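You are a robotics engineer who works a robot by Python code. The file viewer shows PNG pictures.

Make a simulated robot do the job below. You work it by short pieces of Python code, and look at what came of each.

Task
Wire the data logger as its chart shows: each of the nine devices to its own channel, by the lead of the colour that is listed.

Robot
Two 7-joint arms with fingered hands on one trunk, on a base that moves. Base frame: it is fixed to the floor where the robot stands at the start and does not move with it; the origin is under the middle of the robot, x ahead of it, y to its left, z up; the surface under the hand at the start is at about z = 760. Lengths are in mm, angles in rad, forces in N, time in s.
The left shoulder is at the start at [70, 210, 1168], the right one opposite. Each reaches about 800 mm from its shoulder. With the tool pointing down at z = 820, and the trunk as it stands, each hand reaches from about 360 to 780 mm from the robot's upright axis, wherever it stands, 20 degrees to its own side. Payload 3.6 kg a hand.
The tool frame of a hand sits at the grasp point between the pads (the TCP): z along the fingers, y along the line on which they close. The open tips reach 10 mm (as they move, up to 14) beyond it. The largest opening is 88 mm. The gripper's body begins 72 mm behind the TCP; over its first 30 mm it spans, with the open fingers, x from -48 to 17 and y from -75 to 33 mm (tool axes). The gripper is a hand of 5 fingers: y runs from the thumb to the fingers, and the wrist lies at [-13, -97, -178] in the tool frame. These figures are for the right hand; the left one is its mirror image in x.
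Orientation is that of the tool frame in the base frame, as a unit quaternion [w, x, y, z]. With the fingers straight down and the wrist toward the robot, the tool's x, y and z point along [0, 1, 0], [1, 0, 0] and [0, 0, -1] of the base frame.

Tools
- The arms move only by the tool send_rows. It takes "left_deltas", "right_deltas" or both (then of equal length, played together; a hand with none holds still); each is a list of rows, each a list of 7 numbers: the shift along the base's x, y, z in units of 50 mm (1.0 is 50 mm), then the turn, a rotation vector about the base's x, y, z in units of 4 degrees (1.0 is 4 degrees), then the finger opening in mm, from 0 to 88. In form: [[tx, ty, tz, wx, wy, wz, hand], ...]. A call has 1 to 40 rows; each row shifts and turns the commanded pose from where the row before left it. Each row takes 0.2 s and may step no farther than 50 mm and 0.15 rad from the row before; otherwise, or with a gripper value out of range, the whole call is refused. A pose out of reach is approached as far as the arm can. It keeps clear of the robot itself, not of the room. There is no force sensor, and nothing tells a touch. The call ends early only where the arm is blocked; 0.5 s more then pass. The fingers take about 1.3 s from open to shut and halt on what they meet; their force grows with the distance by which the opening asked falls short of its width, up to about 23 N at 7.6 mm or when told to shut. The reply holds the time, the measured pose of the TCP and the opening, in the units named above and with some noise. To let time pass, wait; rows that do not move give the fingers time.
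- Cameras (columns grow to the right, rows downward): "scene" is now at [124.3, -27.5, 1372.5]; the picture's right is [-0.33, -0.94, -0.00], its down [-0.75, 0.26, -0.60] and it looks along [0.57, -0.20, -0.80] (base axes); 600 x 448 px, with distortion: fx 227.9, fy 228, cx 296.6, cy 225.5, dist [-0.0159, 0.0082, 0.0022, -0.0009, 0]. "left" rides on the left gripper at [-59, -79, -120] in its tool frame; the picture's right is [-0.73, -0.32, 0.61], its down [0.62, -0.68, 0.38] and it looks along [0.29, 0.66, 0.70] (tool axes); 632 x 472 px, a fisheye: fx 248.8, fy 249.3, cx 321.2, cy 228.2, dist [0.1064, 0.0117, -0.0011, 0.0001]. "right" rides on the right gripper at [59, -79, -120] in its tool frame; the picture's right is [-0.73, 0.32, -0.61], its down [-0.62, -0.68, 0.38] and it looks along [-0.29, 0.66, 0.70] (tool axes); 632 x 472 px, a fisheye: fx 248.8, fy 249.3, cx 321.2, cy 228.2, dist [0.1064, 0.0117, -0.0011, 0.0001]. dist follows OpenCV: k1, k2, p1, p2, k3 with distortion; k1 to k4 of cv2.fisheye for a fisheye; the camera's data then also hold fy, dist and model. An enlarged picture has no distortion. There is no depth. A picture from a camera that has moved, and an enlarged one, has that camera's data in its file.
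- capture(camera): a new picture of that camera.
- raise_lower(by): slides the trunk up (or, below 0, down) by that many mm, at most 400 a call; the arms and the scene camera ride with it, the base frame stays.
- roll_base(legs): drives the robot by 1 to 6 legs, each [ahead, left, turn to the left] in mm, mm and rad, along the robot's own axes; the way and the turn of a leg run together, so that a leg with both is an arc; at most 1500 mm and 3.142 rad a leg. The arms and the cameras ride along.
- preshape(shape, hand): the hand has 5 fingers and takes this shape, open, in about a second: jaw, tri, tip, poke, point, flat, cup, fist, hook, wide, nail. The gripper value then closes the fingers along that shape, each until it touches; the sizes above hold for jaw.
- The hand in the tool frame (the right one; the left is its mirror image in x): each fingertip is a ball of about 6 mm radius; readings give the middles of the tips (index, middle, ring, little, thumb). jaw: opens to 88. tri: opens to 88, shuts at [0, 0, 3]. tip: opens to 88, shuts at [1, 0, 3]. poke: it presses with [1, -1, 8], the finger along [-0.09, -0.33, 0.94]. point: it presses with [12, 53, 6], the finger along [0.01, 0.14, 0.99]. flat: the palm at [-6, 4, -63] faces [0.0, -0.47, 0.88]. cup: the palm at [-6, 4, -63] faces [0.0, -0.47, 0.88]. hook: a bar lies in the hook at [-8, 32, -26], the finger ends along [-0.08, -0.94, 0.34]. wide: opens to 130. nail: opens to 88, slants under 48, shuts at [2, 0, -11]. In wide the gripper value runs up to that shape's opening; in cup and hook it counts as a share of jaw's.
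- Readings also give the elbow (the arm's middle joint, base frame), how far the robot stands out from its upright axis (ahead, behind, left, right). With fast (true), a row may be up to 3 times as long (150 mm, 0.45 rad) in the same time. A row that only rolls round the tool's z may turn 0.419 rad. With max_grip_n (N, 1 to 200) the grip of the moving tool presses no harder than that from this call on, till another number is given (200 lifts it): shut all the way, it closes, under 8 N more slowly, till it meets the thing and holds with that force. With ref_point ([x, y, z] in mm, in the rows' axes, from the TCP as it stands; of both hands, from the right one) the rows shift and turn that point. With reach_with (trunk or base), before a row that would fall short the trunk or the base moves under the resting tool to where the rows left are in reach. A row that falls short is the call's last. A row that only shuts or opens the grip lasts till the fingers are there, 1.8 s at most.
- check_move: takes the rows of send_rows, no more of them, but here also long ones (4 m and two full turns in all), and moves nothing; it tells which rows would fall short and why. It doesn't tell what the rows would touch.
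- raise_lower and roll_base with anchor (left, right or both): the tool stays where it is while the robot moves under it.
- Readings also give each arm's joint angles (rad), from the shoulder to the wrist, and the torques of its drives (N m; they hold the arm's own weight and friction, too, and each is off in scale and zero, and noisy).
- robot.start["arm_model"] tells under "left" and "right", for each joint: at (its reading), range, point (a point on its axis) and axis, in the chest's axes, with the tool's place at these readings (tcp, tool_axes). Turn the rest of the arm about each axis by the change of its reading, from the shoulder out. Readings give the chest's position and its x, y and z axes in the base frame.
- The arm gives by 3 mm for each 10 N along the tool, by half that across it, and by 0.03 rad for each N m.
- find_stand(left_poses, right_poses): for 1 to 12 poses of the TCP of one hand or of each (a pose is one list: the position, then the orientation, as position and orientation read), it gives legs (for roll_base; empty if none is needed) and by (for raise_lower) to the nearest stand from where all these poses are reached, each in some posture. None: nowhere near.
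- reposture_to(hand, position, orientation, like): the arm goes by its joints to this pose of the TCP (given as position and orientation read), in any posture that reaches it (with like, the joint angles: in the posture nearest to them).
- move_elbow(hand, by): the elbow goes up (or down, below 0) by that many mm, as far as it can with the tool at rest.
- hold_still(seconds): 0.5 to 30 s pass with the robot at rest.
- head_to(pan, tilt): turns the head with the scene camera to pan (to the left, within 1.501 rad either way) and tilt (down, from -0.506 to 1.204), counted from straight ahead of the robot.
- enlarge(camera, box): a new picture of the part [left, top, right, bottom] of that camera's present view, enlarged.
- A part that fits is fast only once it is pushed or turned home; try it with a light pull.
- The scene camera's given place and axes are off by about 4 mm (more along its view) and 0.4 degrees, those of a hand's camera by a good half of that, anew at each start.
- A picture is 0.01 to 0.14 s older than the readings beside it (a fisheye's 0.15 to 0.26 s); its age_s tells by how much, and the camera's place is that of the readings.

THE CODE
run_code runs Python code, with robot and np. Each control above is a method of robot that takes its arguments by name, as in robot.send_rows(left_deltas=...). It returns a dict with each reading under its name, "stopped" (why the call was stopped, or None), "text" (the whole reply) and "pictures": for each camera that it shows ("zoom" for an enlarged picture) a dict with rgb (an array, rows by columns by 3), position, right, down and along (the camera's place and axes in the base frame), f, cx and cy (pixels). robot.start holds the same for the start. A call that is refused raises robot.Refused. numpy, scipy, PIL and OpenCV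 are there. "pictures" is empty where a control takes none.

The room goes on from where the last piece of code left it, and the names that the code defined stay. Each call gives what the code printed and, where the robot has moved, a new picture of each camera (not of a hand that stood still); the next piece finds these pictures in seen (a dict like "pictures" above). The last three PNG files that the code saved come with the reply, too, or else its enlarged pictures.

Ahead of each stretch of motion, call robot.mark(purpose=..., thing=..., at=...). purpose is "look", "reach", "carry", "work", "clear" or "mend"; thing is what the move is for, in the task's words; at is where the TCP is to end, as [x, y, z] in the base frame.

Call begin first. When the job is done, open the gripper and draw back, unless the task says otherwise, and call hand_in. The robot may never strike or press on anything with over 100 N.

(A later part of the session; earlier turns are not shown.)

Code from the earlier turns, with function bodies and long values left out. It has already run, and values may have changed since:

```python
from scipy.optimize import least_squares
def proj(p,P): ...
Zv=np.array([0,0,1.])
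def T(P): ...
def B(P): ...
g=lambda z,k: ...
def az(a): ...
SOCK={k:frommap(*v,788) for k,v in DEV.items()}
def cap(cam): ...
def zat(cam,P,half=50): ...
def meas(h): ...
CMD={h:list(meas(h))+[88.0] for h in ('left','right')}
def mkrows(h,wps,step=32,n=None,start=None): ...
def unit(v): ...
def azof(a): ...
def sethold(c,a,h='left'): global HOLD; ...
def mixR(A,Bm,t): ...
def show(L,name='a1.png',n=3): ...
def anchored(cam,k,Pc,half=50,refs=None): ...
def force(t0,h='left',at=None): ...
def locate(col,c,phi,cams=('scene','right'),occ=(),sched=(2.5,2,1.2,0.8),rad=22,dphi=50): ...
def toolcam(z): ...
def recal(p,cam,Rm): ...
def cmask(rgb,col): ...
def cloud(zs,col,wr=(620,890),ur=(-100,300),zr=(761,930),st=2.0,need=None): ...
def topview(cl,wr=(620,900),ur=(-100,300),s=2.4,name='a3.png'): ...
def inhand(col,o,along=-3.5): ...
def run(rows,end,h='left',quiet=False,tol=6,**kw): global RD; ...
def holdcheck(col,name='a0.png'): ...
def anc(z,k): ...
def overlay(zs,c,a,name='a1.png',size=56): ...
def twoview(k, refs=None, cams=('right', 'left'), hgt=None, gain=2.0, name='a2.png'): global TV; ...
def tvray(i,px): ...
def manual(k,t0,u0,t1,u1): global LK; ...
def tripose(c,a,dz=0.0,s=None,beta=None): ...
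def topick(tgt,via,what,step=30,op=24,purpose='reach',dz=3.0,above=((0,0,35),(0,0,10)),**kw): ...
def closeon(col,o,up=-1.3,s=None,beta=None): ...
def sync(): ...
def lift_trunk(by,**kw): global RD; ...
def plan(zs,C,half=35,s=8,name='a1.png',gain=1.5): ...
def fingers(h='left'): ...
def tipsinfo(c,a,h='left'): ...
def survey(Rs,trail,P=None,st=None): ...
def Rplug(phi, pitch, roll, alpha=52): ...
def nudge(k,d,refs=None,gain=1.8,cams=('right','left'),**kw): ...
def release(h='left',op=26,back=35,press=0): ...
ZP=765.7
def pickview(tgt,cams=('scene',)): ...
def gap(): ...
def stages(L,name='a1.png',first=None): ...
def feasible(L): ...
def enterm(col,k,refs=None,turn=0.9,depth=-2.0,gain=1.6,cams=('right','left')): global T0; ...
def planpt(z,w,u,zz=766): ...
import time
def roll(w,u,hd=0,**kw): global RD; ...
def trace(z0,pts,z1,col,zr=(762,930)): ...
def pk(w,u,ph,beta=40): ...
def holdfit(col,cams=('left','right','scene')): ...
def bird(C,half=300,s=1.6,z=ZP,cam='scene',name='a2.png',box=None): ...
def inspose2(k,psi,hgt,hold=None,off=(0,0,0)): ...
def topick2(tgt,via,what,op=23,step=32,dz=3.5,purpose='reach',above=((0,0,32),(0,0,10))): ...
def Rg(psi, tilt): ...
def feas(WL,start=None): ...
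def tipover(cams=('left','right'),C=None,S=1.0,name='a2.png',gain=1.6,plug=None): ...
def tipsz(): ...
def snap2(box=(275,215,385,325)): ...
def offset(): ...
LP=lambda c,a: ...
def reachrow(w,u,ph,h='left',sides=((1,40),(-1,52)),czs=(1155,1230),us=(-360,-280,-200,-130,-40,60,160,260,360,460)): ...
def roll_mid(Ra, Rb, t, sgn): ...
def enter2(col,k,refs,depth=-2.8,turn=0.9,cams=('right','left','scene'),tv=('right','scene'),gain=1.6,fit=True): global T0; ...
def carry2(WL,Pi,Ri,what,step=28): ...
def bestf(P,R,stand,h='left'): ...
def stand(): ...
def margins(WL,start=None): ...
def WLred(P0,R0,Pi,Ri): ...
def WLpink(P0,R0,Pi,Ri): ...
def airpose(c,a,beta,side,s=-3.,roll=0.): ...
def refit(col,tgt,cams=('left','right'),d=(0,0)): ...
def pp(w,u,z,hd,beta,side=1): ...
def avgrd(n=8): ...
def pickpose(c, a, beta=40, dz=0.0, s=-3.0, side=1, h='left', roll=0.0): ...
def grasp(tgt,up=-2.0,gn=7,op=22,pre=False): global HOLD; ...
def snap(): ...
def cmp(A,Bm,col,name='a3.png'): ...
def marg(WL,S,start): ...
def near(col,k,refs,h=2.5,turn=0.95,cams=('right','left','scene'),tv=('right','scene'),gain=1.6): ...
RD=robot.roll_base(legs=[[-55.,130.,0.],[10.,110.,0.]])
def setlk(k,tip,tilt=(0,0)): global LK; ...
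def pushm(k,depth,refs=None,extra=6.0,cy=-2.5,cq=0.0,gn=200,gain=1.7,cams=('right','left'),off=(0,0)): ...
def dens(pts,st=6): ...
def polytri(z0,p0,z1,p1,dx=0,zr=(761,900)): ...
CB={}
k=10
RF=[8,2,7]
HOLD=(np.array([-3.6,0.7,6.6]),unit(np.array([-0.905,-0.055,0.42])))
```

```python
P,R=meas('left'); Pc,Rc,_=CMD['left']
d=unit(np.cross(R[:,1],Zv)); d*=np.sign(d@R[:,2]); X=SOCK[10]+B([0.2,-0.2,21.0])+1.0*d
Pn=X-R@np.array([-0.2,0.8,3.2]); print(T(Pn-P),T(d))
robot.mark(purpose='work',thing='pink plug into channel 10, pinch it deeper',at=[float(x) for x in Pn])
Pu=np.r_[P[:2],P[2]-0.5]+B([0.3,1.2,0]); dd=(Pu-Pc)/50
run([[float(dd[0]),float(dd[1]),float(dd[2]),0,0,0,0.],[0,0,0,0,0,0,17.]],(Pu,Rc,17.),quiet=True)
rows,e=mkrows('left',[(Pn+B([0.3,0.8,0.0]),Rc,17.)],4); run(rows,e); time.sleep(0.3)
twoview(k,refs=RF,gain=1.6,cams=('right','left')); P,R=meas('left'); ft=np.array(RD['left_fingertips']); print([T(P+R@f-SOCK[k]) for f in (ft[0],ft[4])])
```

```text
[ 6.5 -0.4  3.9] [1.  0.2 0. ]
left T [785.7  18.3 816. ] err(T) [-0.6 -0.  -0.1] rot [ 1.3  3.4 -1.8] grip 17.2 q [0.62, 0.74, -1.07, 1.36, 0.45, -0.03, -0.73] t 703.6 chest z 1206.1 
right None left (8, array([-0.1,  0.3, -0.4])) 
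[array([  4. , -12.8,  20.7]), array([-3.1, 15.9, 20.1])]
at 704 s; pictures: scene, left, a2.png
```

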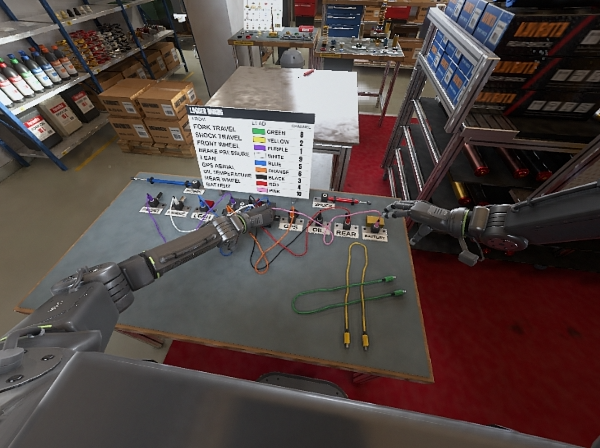

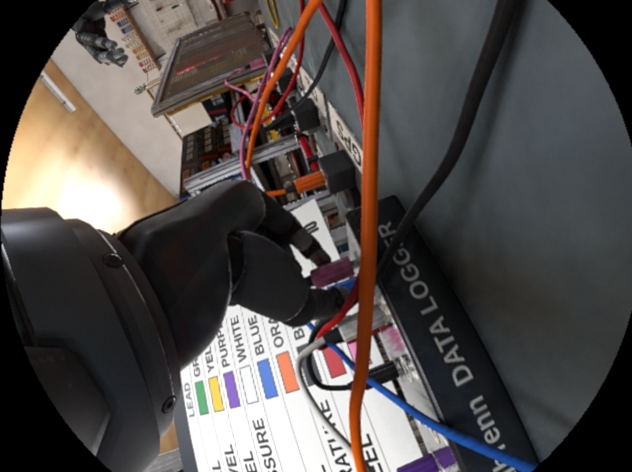

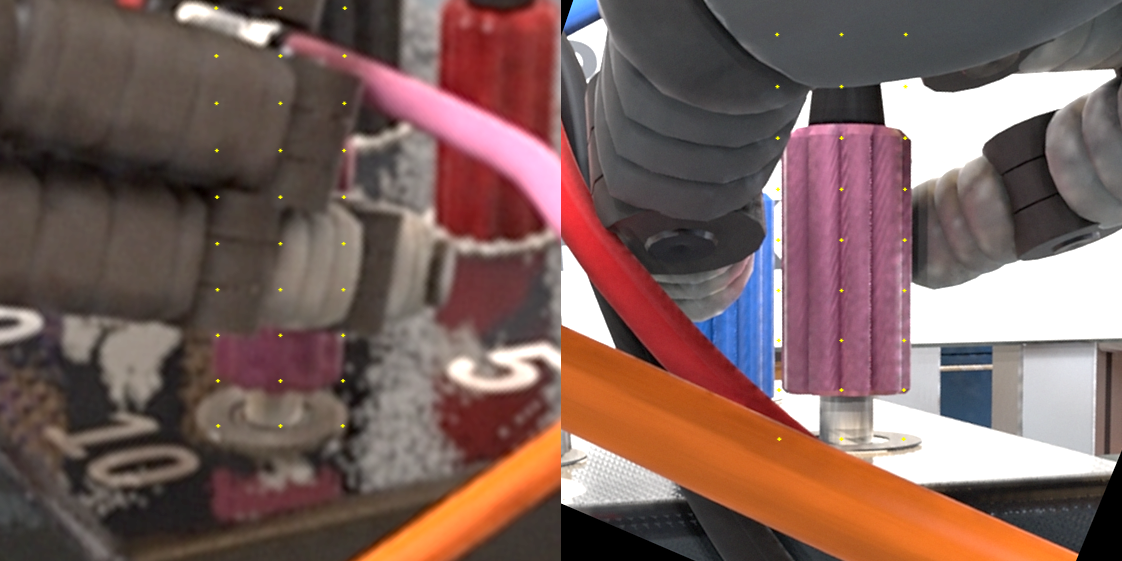

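```python
P,R,_=CMD['left']; P=P+B([0.5,-1.0,0])
run([[*map(float,B([0.5,-1.0,0])/50),0,0,0,17.],[0,0,0,0,0,0,0.],[0,0,0,0,0,0,0.]],(P,R,0.),max_grip_n=15,quiet=True); print(tipsz(),gap()); T0=RD['left_joint torques']
y=az(azof(R[:,1]))
rows,end=mkrows('left',[(P-0.3*y+[0,0,-3],None),(P-1.6*y+[0,0,-12],None)],3.5,n=5); run(rows,end,tol=12,max_grip_n=16)
print('F',force(T0)[0],RD['left_fingertips'][0],RD['left_fingertips'][4]); time.sleep(0.3); twoview(k,refs=RF,gain=1.6,cams=('right','left'))
```

```text
TCPz 818.2 cmd 816.1 idx 816.0 thb 817.6  [-0.9, 8.2, 3.9] [0.6, -9.5, 1.6] 17.7
left T [787.7  16.3 809. ] err(T) [ 1.1 -2.6  4.9] rot [-6.7 -0.8 -4.1] grip 3.1 q [0.62, 0.72, -1.08, 1.32, 0.44, 0.01, -0.73] t 706.9 chest z 1205.5 
F [-3.1  3.7 -8. ] [-1.1, 9.0, 3.6] [2.9, -9.4, 2.0]
right None left None
at 707 s; pictures: scene, left, a2.png
```

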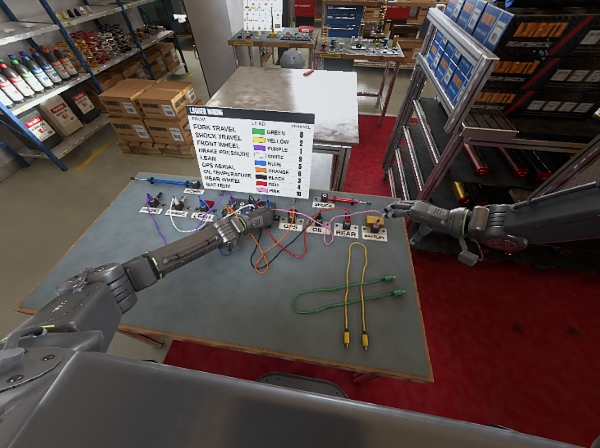

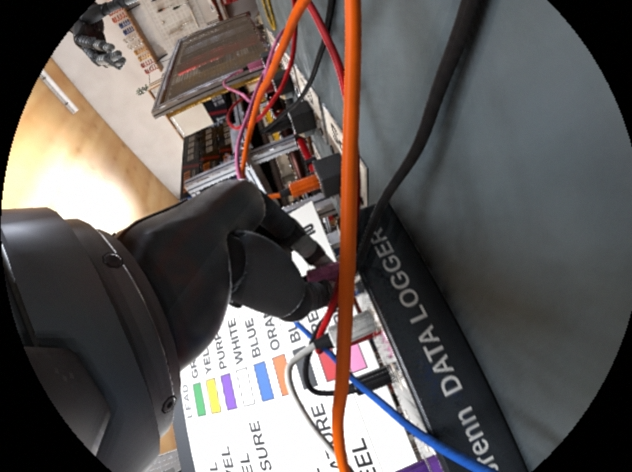

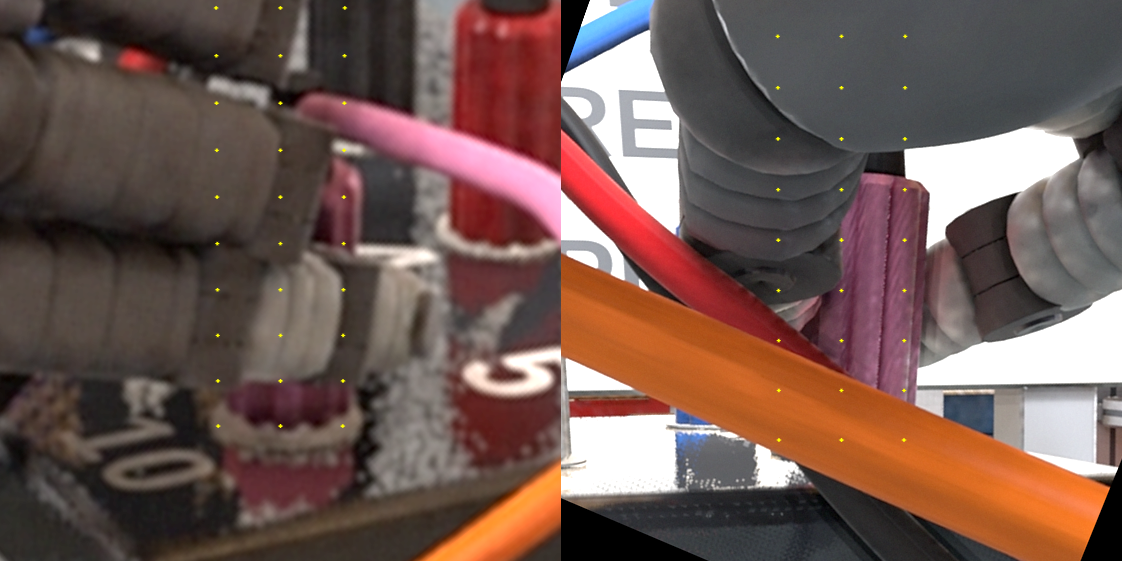

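```python
nudge(k,[-0.3,1.5,-3.8],RF,gain=1.6,cams=('right','left'),max_grip_n=17); print(gap())
```

```text
left T [786.3  17.2 807.7] err(T) [ 0.1 -3.2  7.4] rot [-8.5 -3.5 -5.1] grip 2.7 q [0.62, 0.71, -1.08, 1.32, 0.44, 0.02, -0.73] t 707.6 chest z 1206.5 
F [ -0.6   1.2 -13.4] [-0.4, 8.9, 3.4] [3.6, -7.8, 1.5]
right None left None 
16.7
at 708 s; pictures: scene, a2.png
```

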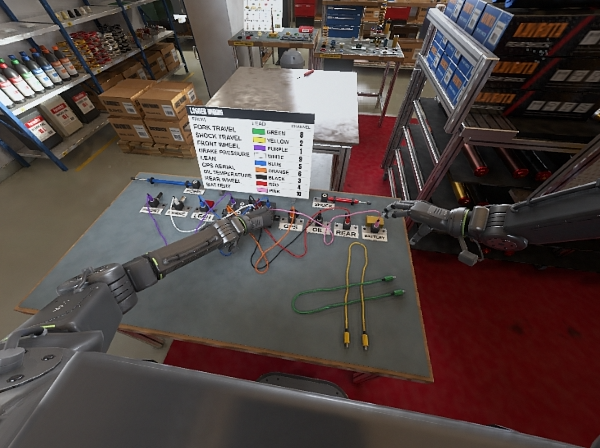

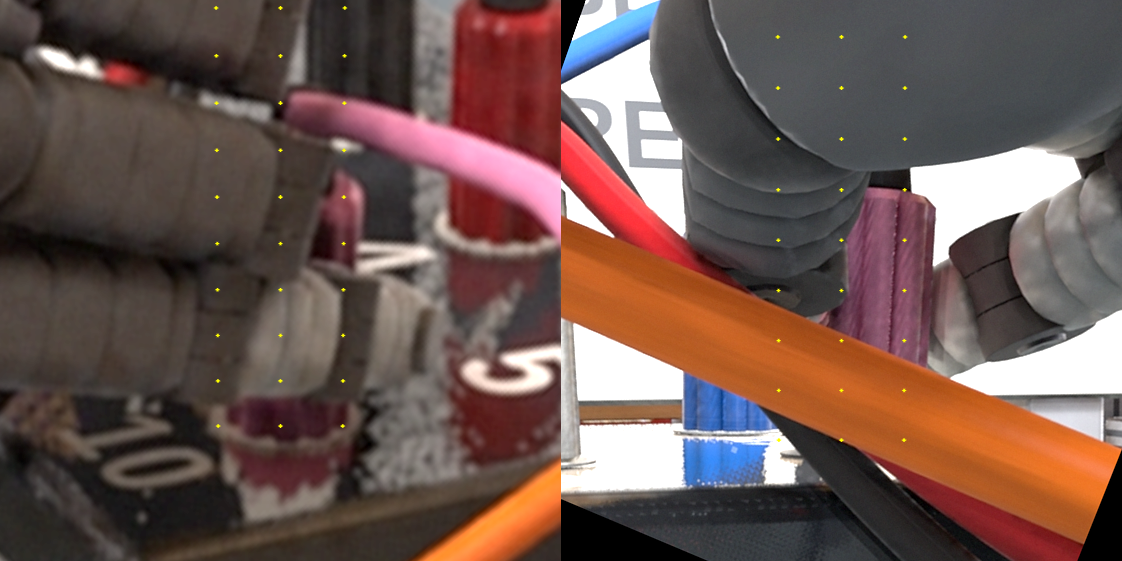

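```python
tgt=locate('green',B([619,-409,0]),-68-13.9,cams=('scene','right'))
HB2=(np.array([2.3,1.5,6.2]),np.array([np.cos(np.radians(50)),0,np.sin(np.radians(50))])); HA2=(np.array([-2.3,1,6.5]),np.array([-np.cos(np.radians(35)),0,np.sin(np.radians(35))]))
y2=(B([432,-332,0]),az(181-13.9))
for S in ((152,-187),(150,-240),(150,-290),(150,-340)):
  for ch in (1206,1160):
    S_=(S[0],S[1],0,ch); f=lambda P,R:round(bestf(P,R,S_)[0],2)
    print(S_,'gB',[f(*pickpose(tgt['c'],tgt['a'],beta=b,side=-1)) for b in (42,50)],'ch8',[f(*inspose2(8,p,0,hold=HB2)) for p in (30,40,50)],
      'yA',f(*pickpose(*y2,beta=33,side=1)),'yB',f(*pickpose(*y2,beta=45,side=-1)),'shA',[f(*inspose2('SHOCK',p,0,hold=HA2)) for p in (-50,-70,-90)],'shB',[f(*inspose2('SHOCK',p,0,hold=HB2)) for p in (15,30,45)],'ch2A',[f(*inspose2(2,p,0,hold=HA2)) for p in (-30,-40)])
```

```text
green [ 618.5 -408.2  765.9] phi(table) -69.2 63 1.0
(152, -187, 0, 1206) gB [-9, -9] ch8 [1.05, 0.85, 0.63] yA 0.52 yB -9 shA [-9, -9, -9] shB [-9, -9, -9] ch2A [0.69, 0.81]
(152, -187, 0, 1160) gB [0.16, 0.24] ch8 [1.0, 0.78, 0.58] yA 0.55 yB -9 shA [-9, -9, -9] shB [-9, -9, -9] ch2A [0.54, 0.69]
(150, -240, 0, 1206) gB [0.27, 0.33] ch8 [0.94, 0.96, 0.76] yA 0.65 yB -9 shA [-9, -9, -9] shB [-9, -9, -9] ch2A [0.78, 0.87]
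(150, -240, 0, 1160) gB [0.39, 0.44] ch8 [1.07, 0.92, 0.71] yA 0.69 yB -0.33 shA [-9, -9, -9] shB [-9, -9, -9] ch2A [0.64, 0.82]
(150, -290, 0, 1206) gB [0.45, 0.49] ch8 [0.81, 0.93, 0.89] yA 0.69 yB -0.21 shA [-9, -9, -9] shB [-9, -9, -9] ch2A [0.77, 0.78]
(150, -290, 0, 1160) gB [0.52, 0.56] ch8 [0.95, 1.03, 0.82] yA 0.68 yB -0.18 shA [0.02, 0.18, -9] shB [-9, -9, 0.03] ch2A [0.76, 0.93]
(150, -340, 0, 1206) gB [0.5, 0.51] ch8 [0.62, 0.78, 0.89] yA 0.67 yB -0.12 shA [-9, -9, -9] shB [-9, -9, -9] ch2A [0.66, 0.65]
(150, -340, 0, 1160) gB [0.52, 0.56] ch8 [0.78, 0.92, 0.96] yA 0.66 yB -0.08 shA [0.25, 0.25, -9] shB [-9, -9, 0.2] ch2A [0.82, 0.82]
at 708 s; pictures: a1.png
```

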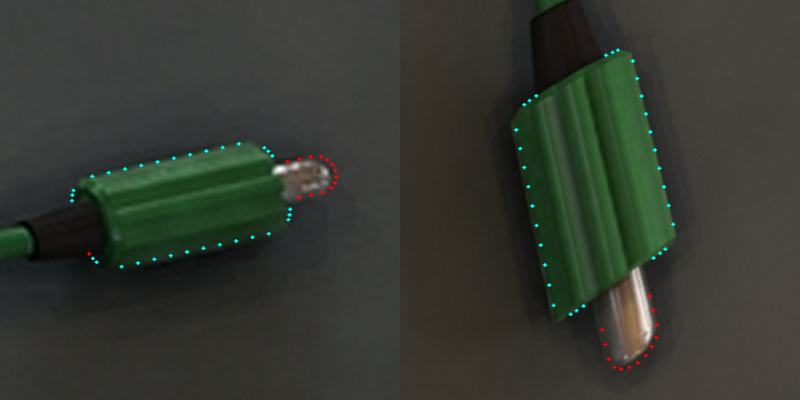

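```python
PK=dict(beta=50,side=-1,s=-3.5,roll=0.)
Pp,Rp=pickpose(tgt['c'],tgt['a'],**PK); s0=stand(); SN=(150,-268); dB=B([SN[0]-s0[0],SN[1]-s0[1],0])
P,R=meas('left'); Pb=P-42*R[:,2]+[0,0,6]
Pe=B([630,-290,860])-dB
WL=[(Pb,R,21.),(B([700,-10,890]),mixR(R,Rp,0.15),22.),(Pe+B([20,70,25]),mixR(R,Rp,0.6),22.),(Pe,mixR(R,Rp,0.85),22.)]
print(feas(WL),margins(WL)); assert feas(WL)[0]
release(op=19,back=42,press=1.5)
robot.mark(purpose='reach',thing='green plug',at=[float(x) for x in Pp])
rows,e=mkrows('left',WL,34); run(rows,e)
roll(*SN); CMD['left'][2]=22.; time.sleep(0.3)
cap('scene'); cap('right'); C=B([785,75,820]); zsc=zat('scene',C,40); zr=zat('right',C,34); show([g(zsc,1.4),g(zr,1.5)],'a3.png')
print([T(meas('right')[0]+meas('right')[1]@np.array(f)).round() for f in RD['right_fingertips']])
tgt=locate('green',tgt['c'],azof(tgt['a']),cams=('scene','right'),rad=8,dphi=15)
```

```text
(True, 'every row is in reach') [1.0, 1.03, 0.87, 0.73, 0.66, 0.65, 0.66, 0.68, 0.71, 0.74, 0.79, 0.85, 0.8, 0.73]
F [  0.5   0.  -15. ]
left T [ 629.5 -209.6  861.5] err(T) [-2.5 -0.6  1.5] rot [ 7.   4.4 -5.5] grip 22.0 q [1.61, 0.38, -2.39, 1.51, 0.34, 0.6, -0.23] t 713.1 chest z 1197.2 
stopped None base [ 145.7 -265.     0. ] hd -0.3 chest z 1197.3
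left T [ 629.7 -293.4  859.7] err(T) [0. 0. 0.] rot [0. 0. 0.] grip 22.0 q [1.61, 0.37, -2.39, 1.51, 0.34, 0.6, -0.23] t 714.6 chest z 1197.3 
[array([ 679., -419.,  977.]), array([ 691., -424.,  976.]), array([ 703., -432.,  979.]), array([ 709., -446.,  992.]), array([ 638., -499.,  936.])]
green [ 619.9 -409.1  762.6] phi(table) -69.0 63 1.0
at 715 s; pictures: scene, right, left, a3.png, a1.png
```

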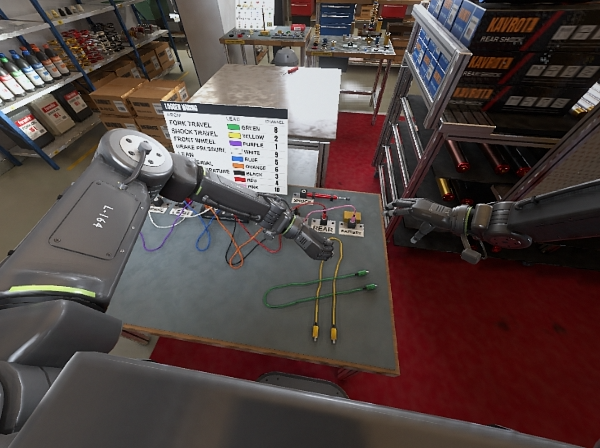

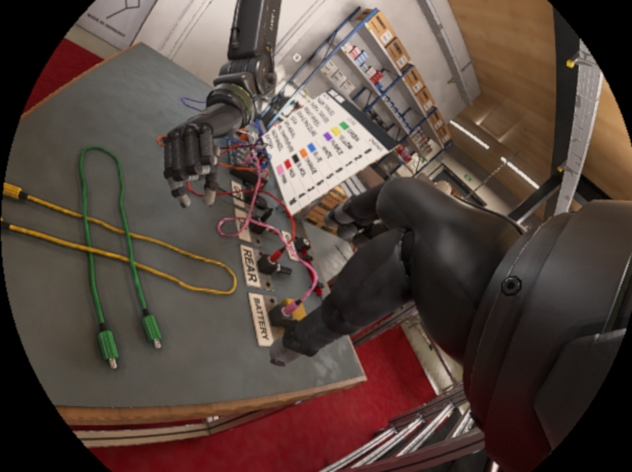

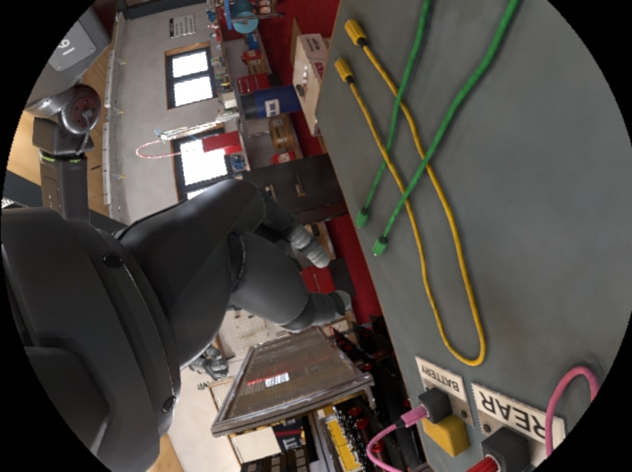

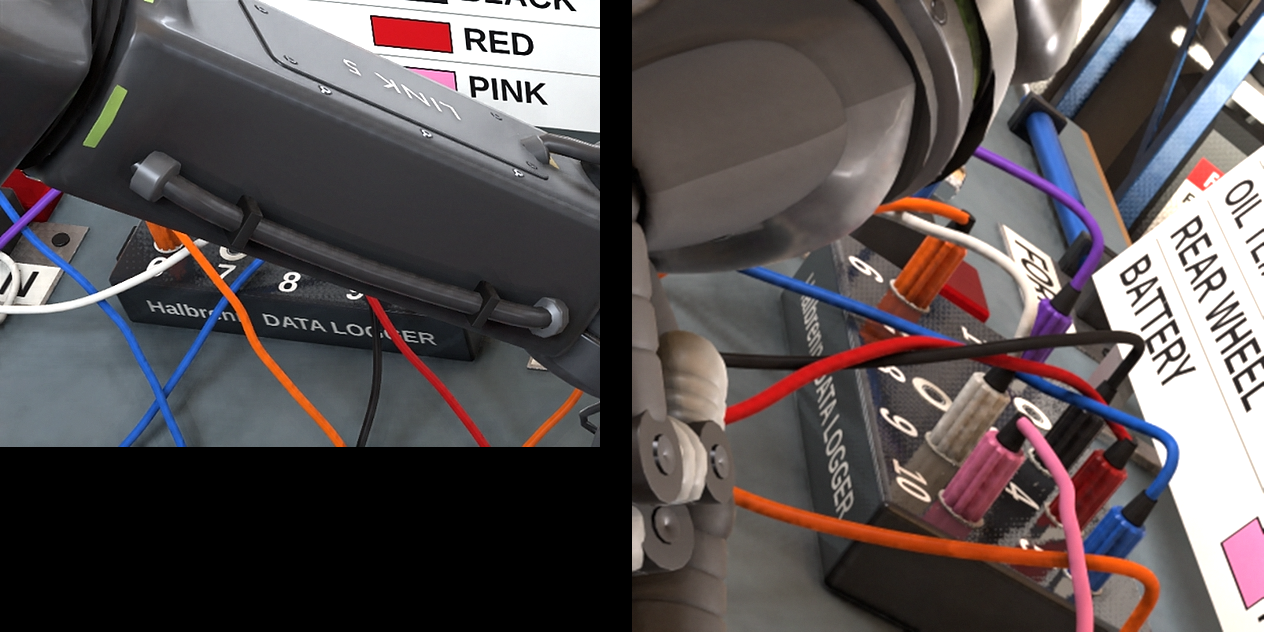

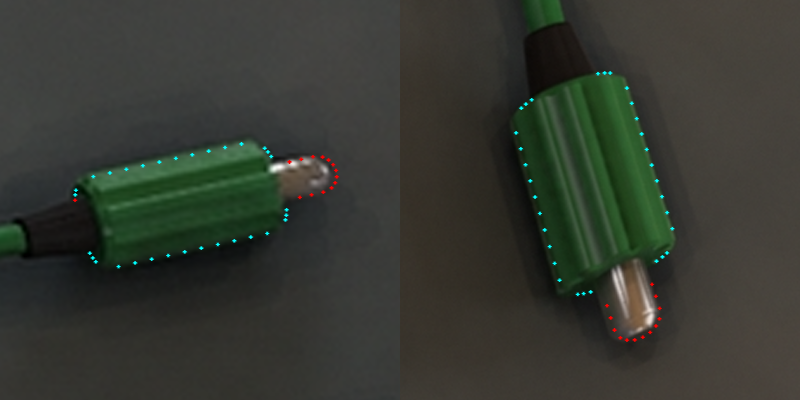

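```python
tgt=dict(c=B([619,-408.6,ZP]),a=tgt['a']); Pp,Rp=pickpose(tgt['c'],tgt['a'],**PK)
P,R,_=CMD['left']
topick2(tgt,[(Pp+B([-6,32,52]),Rp,22.)],'green plug',op=22,step=26,above=((-2,6,22),(0,0,10)))
time.sleep(0.4); pickview(tgt,cams=('right','scene'))
```

```text
left T [ 616.2 -401.8  771.9] err(T) [-1.3  1.3  0.9] rot [-1.   3.5  1.1] grip 22.0 q [1.2, 0.01, -2.12, 0.87, -0.13, 0.85, 0.03] t 717.1 chest z 1197.1 
index along -4.8 across -16.7 up 4.1; thumb along -5.6 across 17.7 up 5.9
at 717 s; pictures: scene, left, a1.png
```

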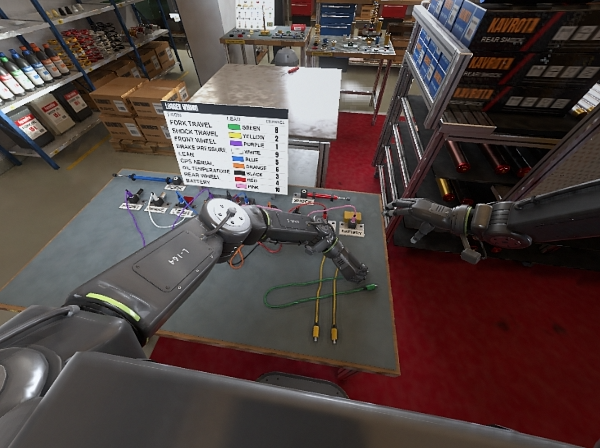

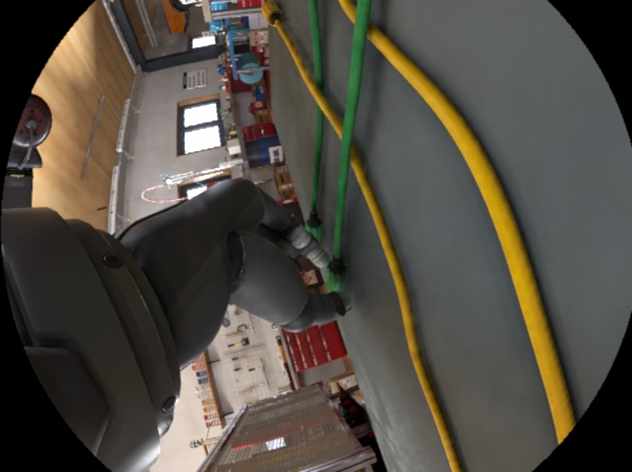

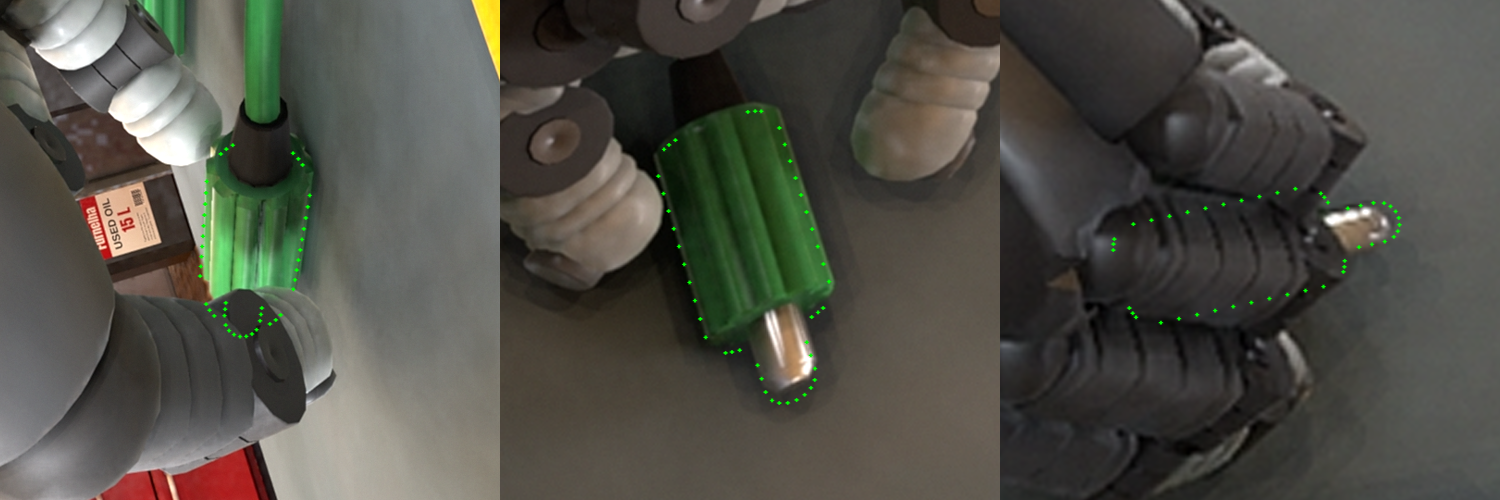

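```python
tgt=dict(c=tgt['c']-1.0*az(azof(tgt['a'])),a=tgt['a'])
grasp(tgt,up=-2.3,gn=7); time.sleep(0.3); tipover(cams=('left','right'))
k=8; RF=[2,7]
HOLD=(np.array([2.3,1.5,6.4]),HOLD[1])
P,R,_=CMD['left']; Pi,Ri=inspose2(k,42,2.5)
Rm=Rg(-60,5)
WL=[(P+B([0,5,24]),R),(B([615,-330,850]),mixR(R,Rm,0.4)),(B([630,-190,895]),Rm),(B([670,-30,905]),mixR(Rm,Ri,0.65)),(B([725,70,905]),Ri)]
print(feas(WL),margins(WL))
```

```text
down TCPz 766.7 cmd 765.2 idx 764.6 thb 765.8  [-0.1, 16.8, 3.3] [1.0, -17.2, 2.5] [ 0.   0.9 -6.1]
firm TCPz 768.5 cmd 765.2 idx 765.9 thb 767.7  [0.4, 12.4, 4.8] [1.8, -10.7, 3.2] [  3.6  -1.1 -11. ] 23.1
(True, 'every row is in reach') [0.42, 0.65, 0.8, 0.87, 0.73, 0.63, 0.59, 0.55, 0.51, 0.49, 0.49, 0.52, 0.6, 0.72]
at 719 s; pictures: scene, left, a2.png
```

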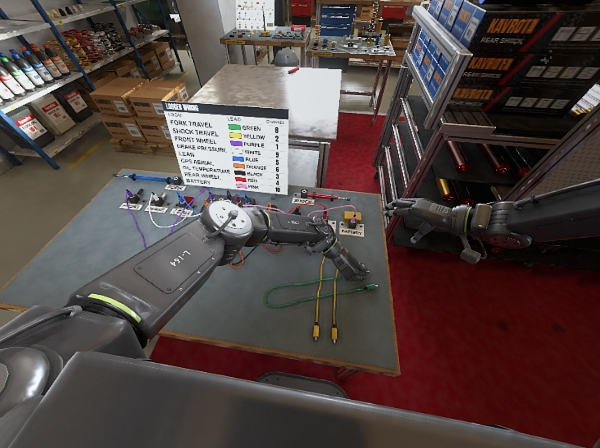

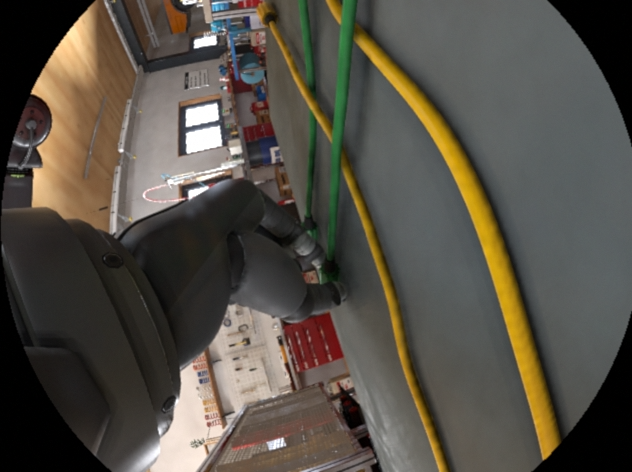

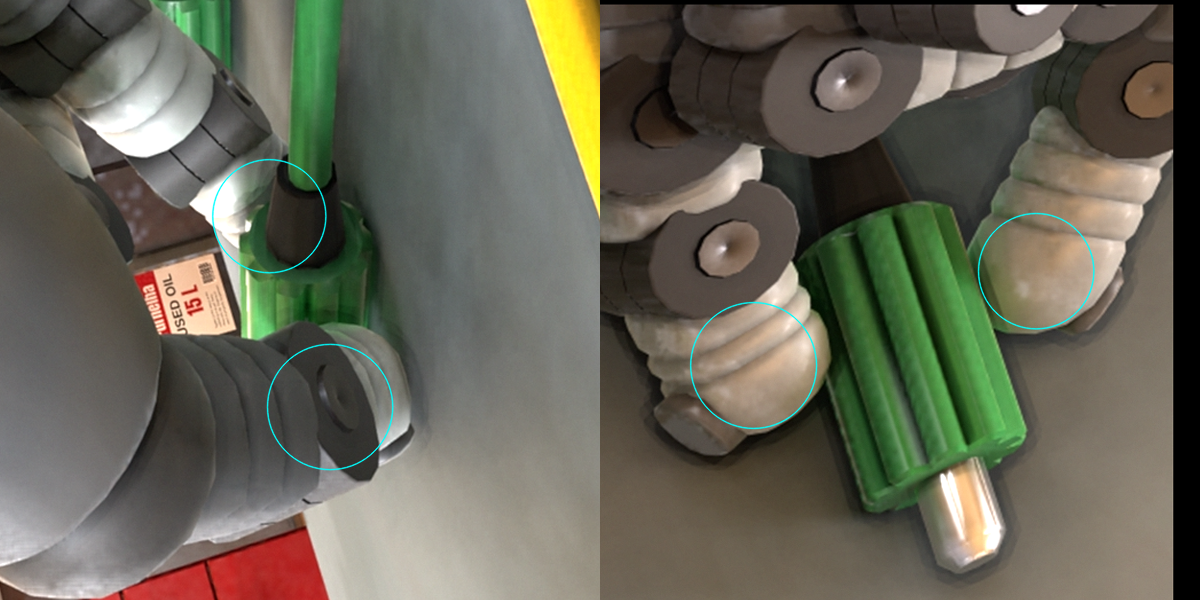

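```python
S0=snap()
robot.mark(purpose='carry',thing='green plug to channel 8',at=[float(x) for x in Pi])
rows,e=mkrows('left',WL,28); run(rows,e); print(tipsz(),gap()); time.sleep(0.4)
S1=snap(); cmp(S0,S1,'green',name='a3.png')
cap('scene'); cap('right'); cap('left'); C=B([780,85,825]); zsc=zat('scene',C,40); zr=zat('right',C,34); zl=zat('left',C,110); show([g(zsc,1.4),g(zr,1.5),g(zl,1.4)],'a2.png')
o=holdfit('green',cams=('left','right','scene')); offset()
```

```text
left T [723.   71.3 904.1] err(T) [-2.   1.3 -0.9] rot [-2.4  3.   4. ] grip 5.9 q [1.14, 1.25, -1.6, 1.81, 0.36, -0.61, 2.24] t 729.5 chest z 1202.7 
TCPz 904.1 cmd 905.0 idx 901.2 thb 902.7  [-0.5, 9.9, 4.2] [0.0, -11.5, 1.9] 21.4
hold c [1.5 1.5 6.8] a [66.  16.9 73.2] alpha -42.0
40 1.0
offset out 1.1  along -4.3  y 2.6 gap 21.4
at 730 s; pictures: scene, left, a3.png, a2.png, a1.png
```

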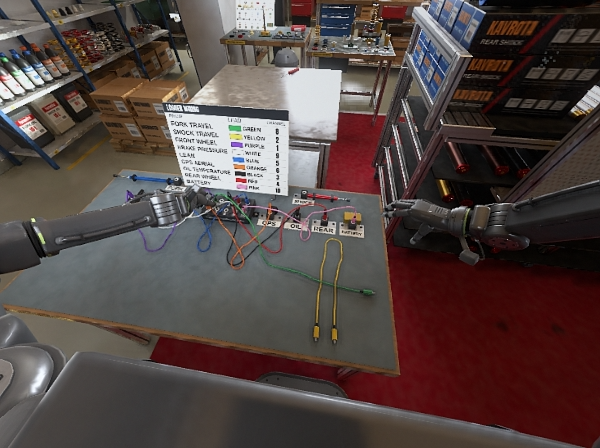

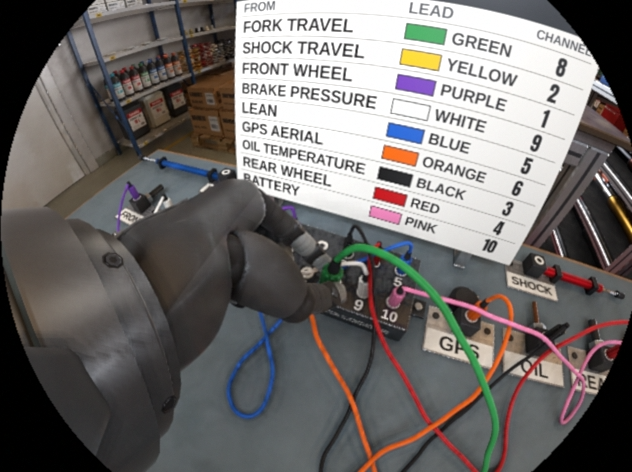

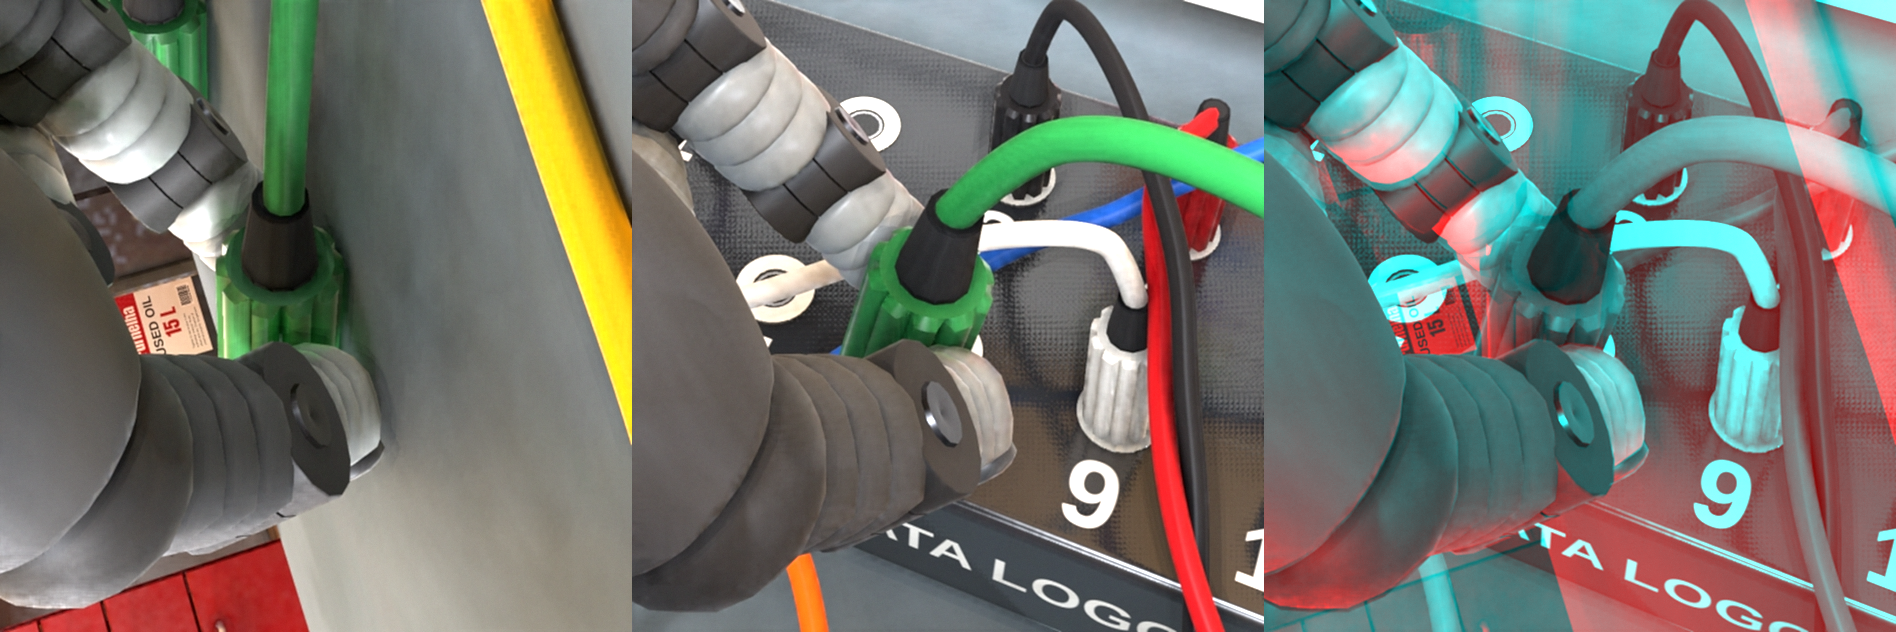

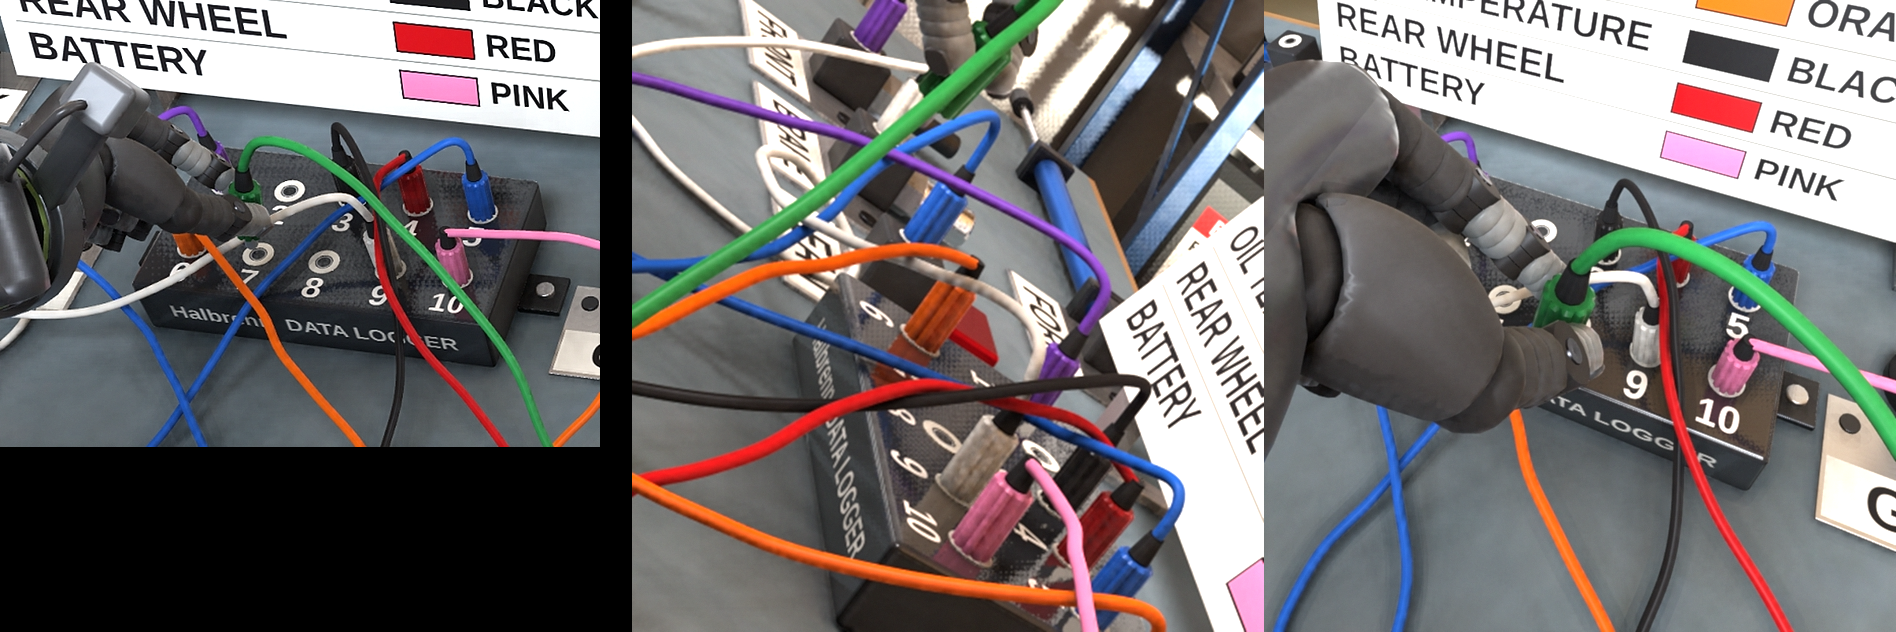

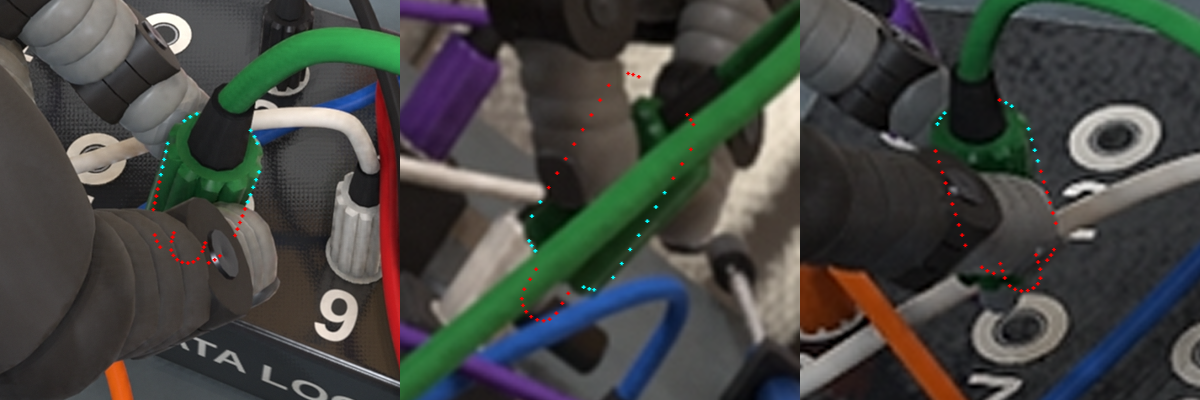

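```python
CB['white']=polytri(zsc,[(365,207),(352,199),(330,200),(300,209),(275,221),(235,243),(200,266),(160,290)],zr,[(1020,400),(1035,370),(1036,330),(1020,300),(990,288),(940,275),(890,255),(850,238),(800,205)],632)
CB['blue5']=polytri(zsc,[(390,185),(350,210),(325,230),(300,252),(275,277),(250,305),(220,345)],zr,[(1170,480),(1130,455),(1060,425),(980,385),(900,360),(820,338),(740,310),(690,290)],632)
CB['orange']=polytri(zsc,[(210,243),(235,275),(258,305),(278,348),(305,382),(335,418)],zr,[(975,262),(940,250),(890,252),(820,268),(750,280),(690,303),(640,330)],632)
for n in ('white','blue5','orange'): print(n,(CB[n]-[0,0,793.5]).round().astype(int).tolist())
P,R=meas('left'); c=P+R@HOLD[0]; zA=zat('scene',c,14); zB=zat('right',c,14); zC=toolcam(zat('left',c,45)); show([g(zA,1.8),g(zB,2.0),g(zC,1.6)],'a1.png')
```

```text
white [[789, 55, 42], [786, 59, 50], [798, 78, 34], [774, 79, 52], [771, 92, 46], [764, 112, 35], [754, 128, 26], [744, 146, 18]]
blue5 [[809, 50, 38], [798, 69, 29], [788, 79, 24], [779, 91, 16], [769, 102, 7], [757, 113, -2], [739, 124, -12]]
orange [[762, 124, 34], [748, 107, 31], [736, 92, 26], [719, 79, 16], [706, 63, 11], [694, 47, 2]]
at 730 s; pictures: a1.png
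```

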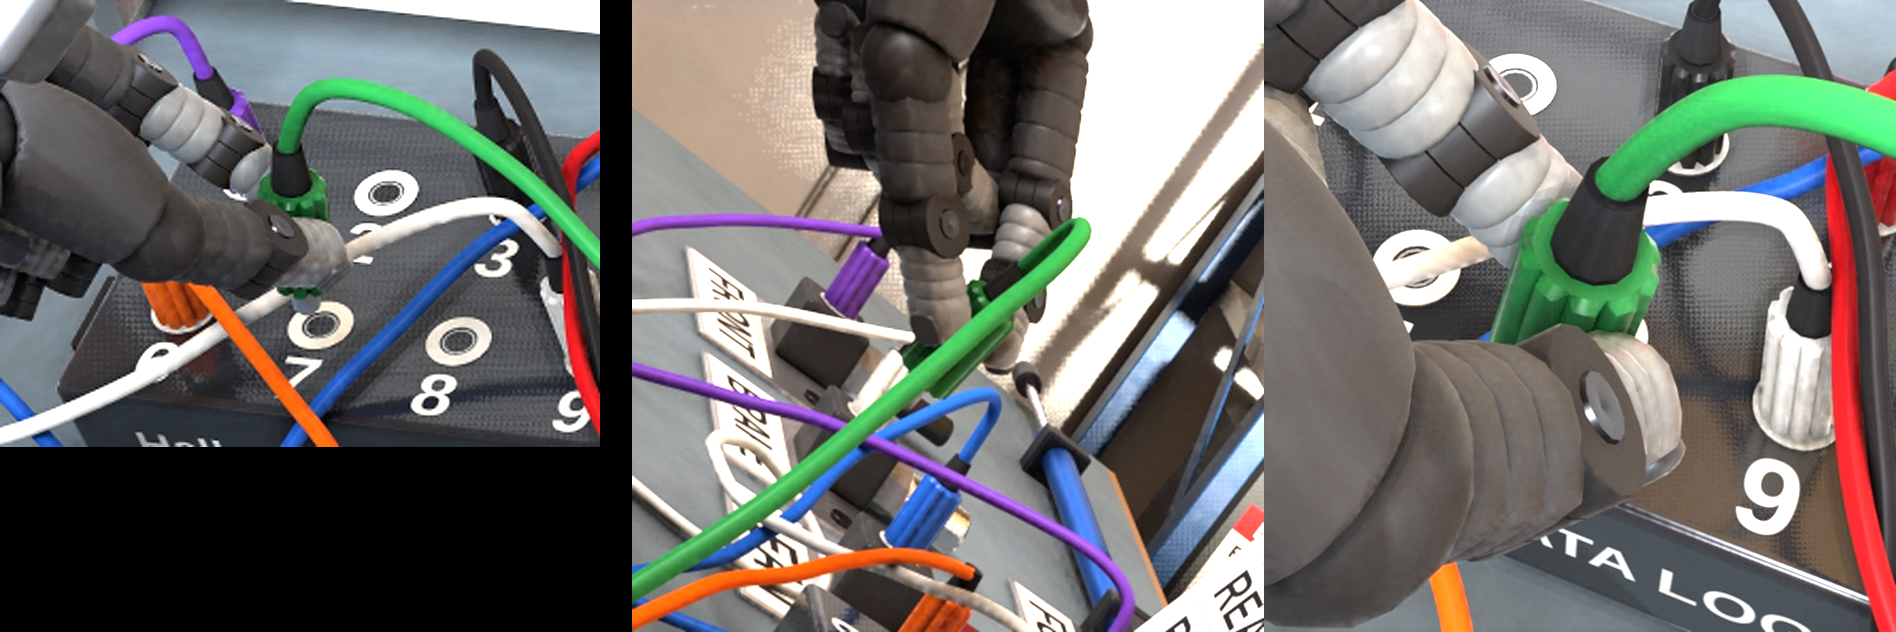

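```python
def ptfit(obs,c0,a0):
    def f(x):
        a=unit(a0+x[3]*e1+x[4]*e2); c=c0+x[:3]; r=[]
        for z,s,uv,w in obs:
            X=c+s*a; r+=list(w*(proj(z,X)-np.array(uv))*((X-z['position'])@z['along'])/z['f'])
        return np.r_[r,x[:3]/6,x[3:]/0.5]
    e1=unit(np.cross(a0,[1,0,0])); e2=np.cross(a0,e1); o=least_squares(f,np.zeros(5)); print(np.round(o.fun[:-5],1)); return c0+o.x[:3],unit(a0+o.x[3]*e1+o.x[4]*e2)
cc,aa=ptfit([(zA,-23,(289,154),1),(zA,-13,(293,188),1),(zA,20.5,(308,300),1.5),(zB,-23,(393,265),.4),(zB,-13,(363,300),.4),(zC,-23,(357,180),.7),(zC,-13,(327,262),.7)],c,R@HOLD[1])
sethold(cc,aa); offset(); print(T(aa)*100); overlay([zA,zB,zC],cc,aa,size=64)
```

```text
[ 0.3 -0.5  0.3 -0.2  0.   0.1 -1.3  0.  -1.  -0.4 -0.2  0.4 -0.  -0.9]
hold c [3.3 2.5 7.7] a [75.7 10.1 64.6] alpha -49.5
offset out 1.0  along -6.0  y 3.7 gap 21.4
[ -3.9  18.7 -98.2]
at 730 s; pictures: a1.png
```

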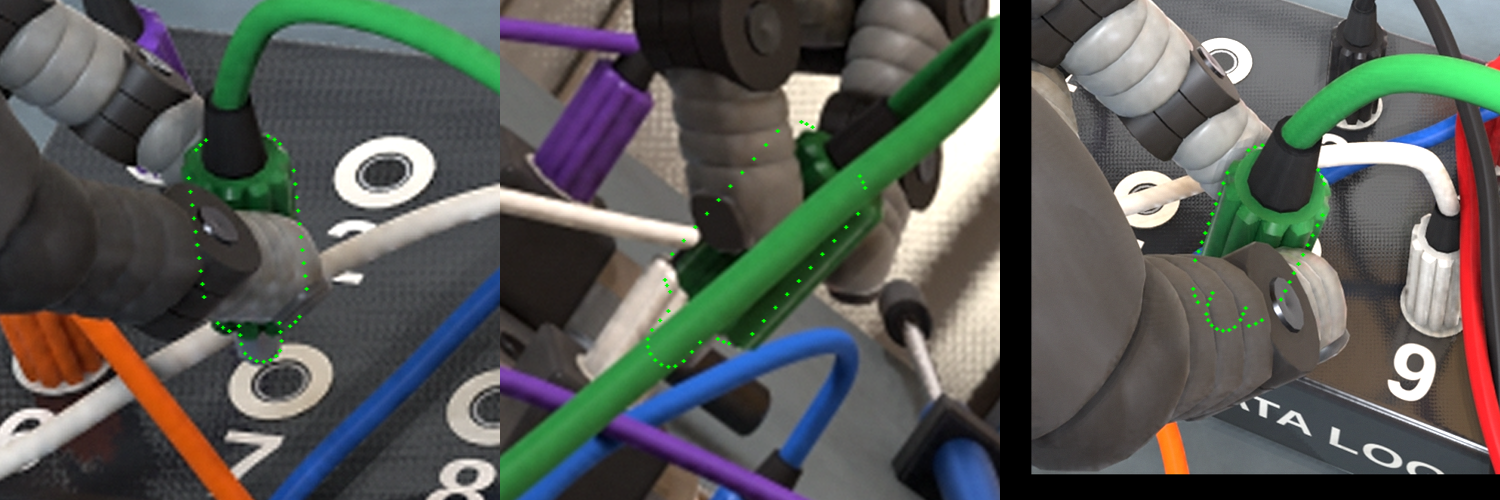

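```python
HOLD=(np.array([3.2,2.0,7.4]),unit(np.array([0.755,0.09,0.65])))
P,R,_=CMD['left']; Pi,Ri=inspose2(k,47,4.0)
Pd=Pi+B([-33,-11,0])
WL=[(Pd+B([-3,-1,55]),Ri),(Pd+B([0,0,10]),Ri)]
print(margins(WL+[(Pd,Ri),(Pi,Ri)]))
carry2(WL,Pd,Ri,'green plug to channel 8',step=16)
def views3(C,name='a1.png',half=(16,16,50),gain=(1.8,2.0,1.6)):
    global zA,zB,zC,anc_
    for cam in ('scene','right','left'): cap(cam)
    zA,b1=anchored('scene',k,C,half=half[0],refs=RF); zB,b2=anchored('right',k,C,half=half[1],refs=RF); zC=toolcam(zat('left',C,half[2]))
    print([None if b is None else (b[0],T(b[1])) for b in (b1,b2)]); show([g(zA,gain[0]),g(zB,gain[1]),g(zC,gain[2])],name)
P,R=meas('left'); c=P+R@HOLD[0]; views3(c+B([12,4,-5]),name='a2.png'); overlay([zA,zB,zC],c,R@HOLD[1],size=64)
```

```text
[0.73, 0.75, 0.78, 0.81, 0.83, 0.86, 0.85, 0.88, 0.91, 0.91, 0.94, 0.95, 0.98, 1.01]
left T [748.8  78.6 827.7] err(T) [-2.5  2.9 -0.2] rot [-1.7  0.9  2. ] grip 4.4 q [0.88, 1.08, -1.46, 1.5, 0.03, -0.41, 2.66] t 732.4 chest z 1202.2 
TCPz 827.7 cmd 827.9 idx 824.9 thb 826.3  [-0.9, 8.6, 4.1] [0.9, -12.0, 2.8] 20.6
[(8, array([ 0. , -0.3, -0.2])), (8, array([-2.2,  1. ,  0.4]))]
at 732 s; pictures: scene, left, a2.png, a1.png
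```

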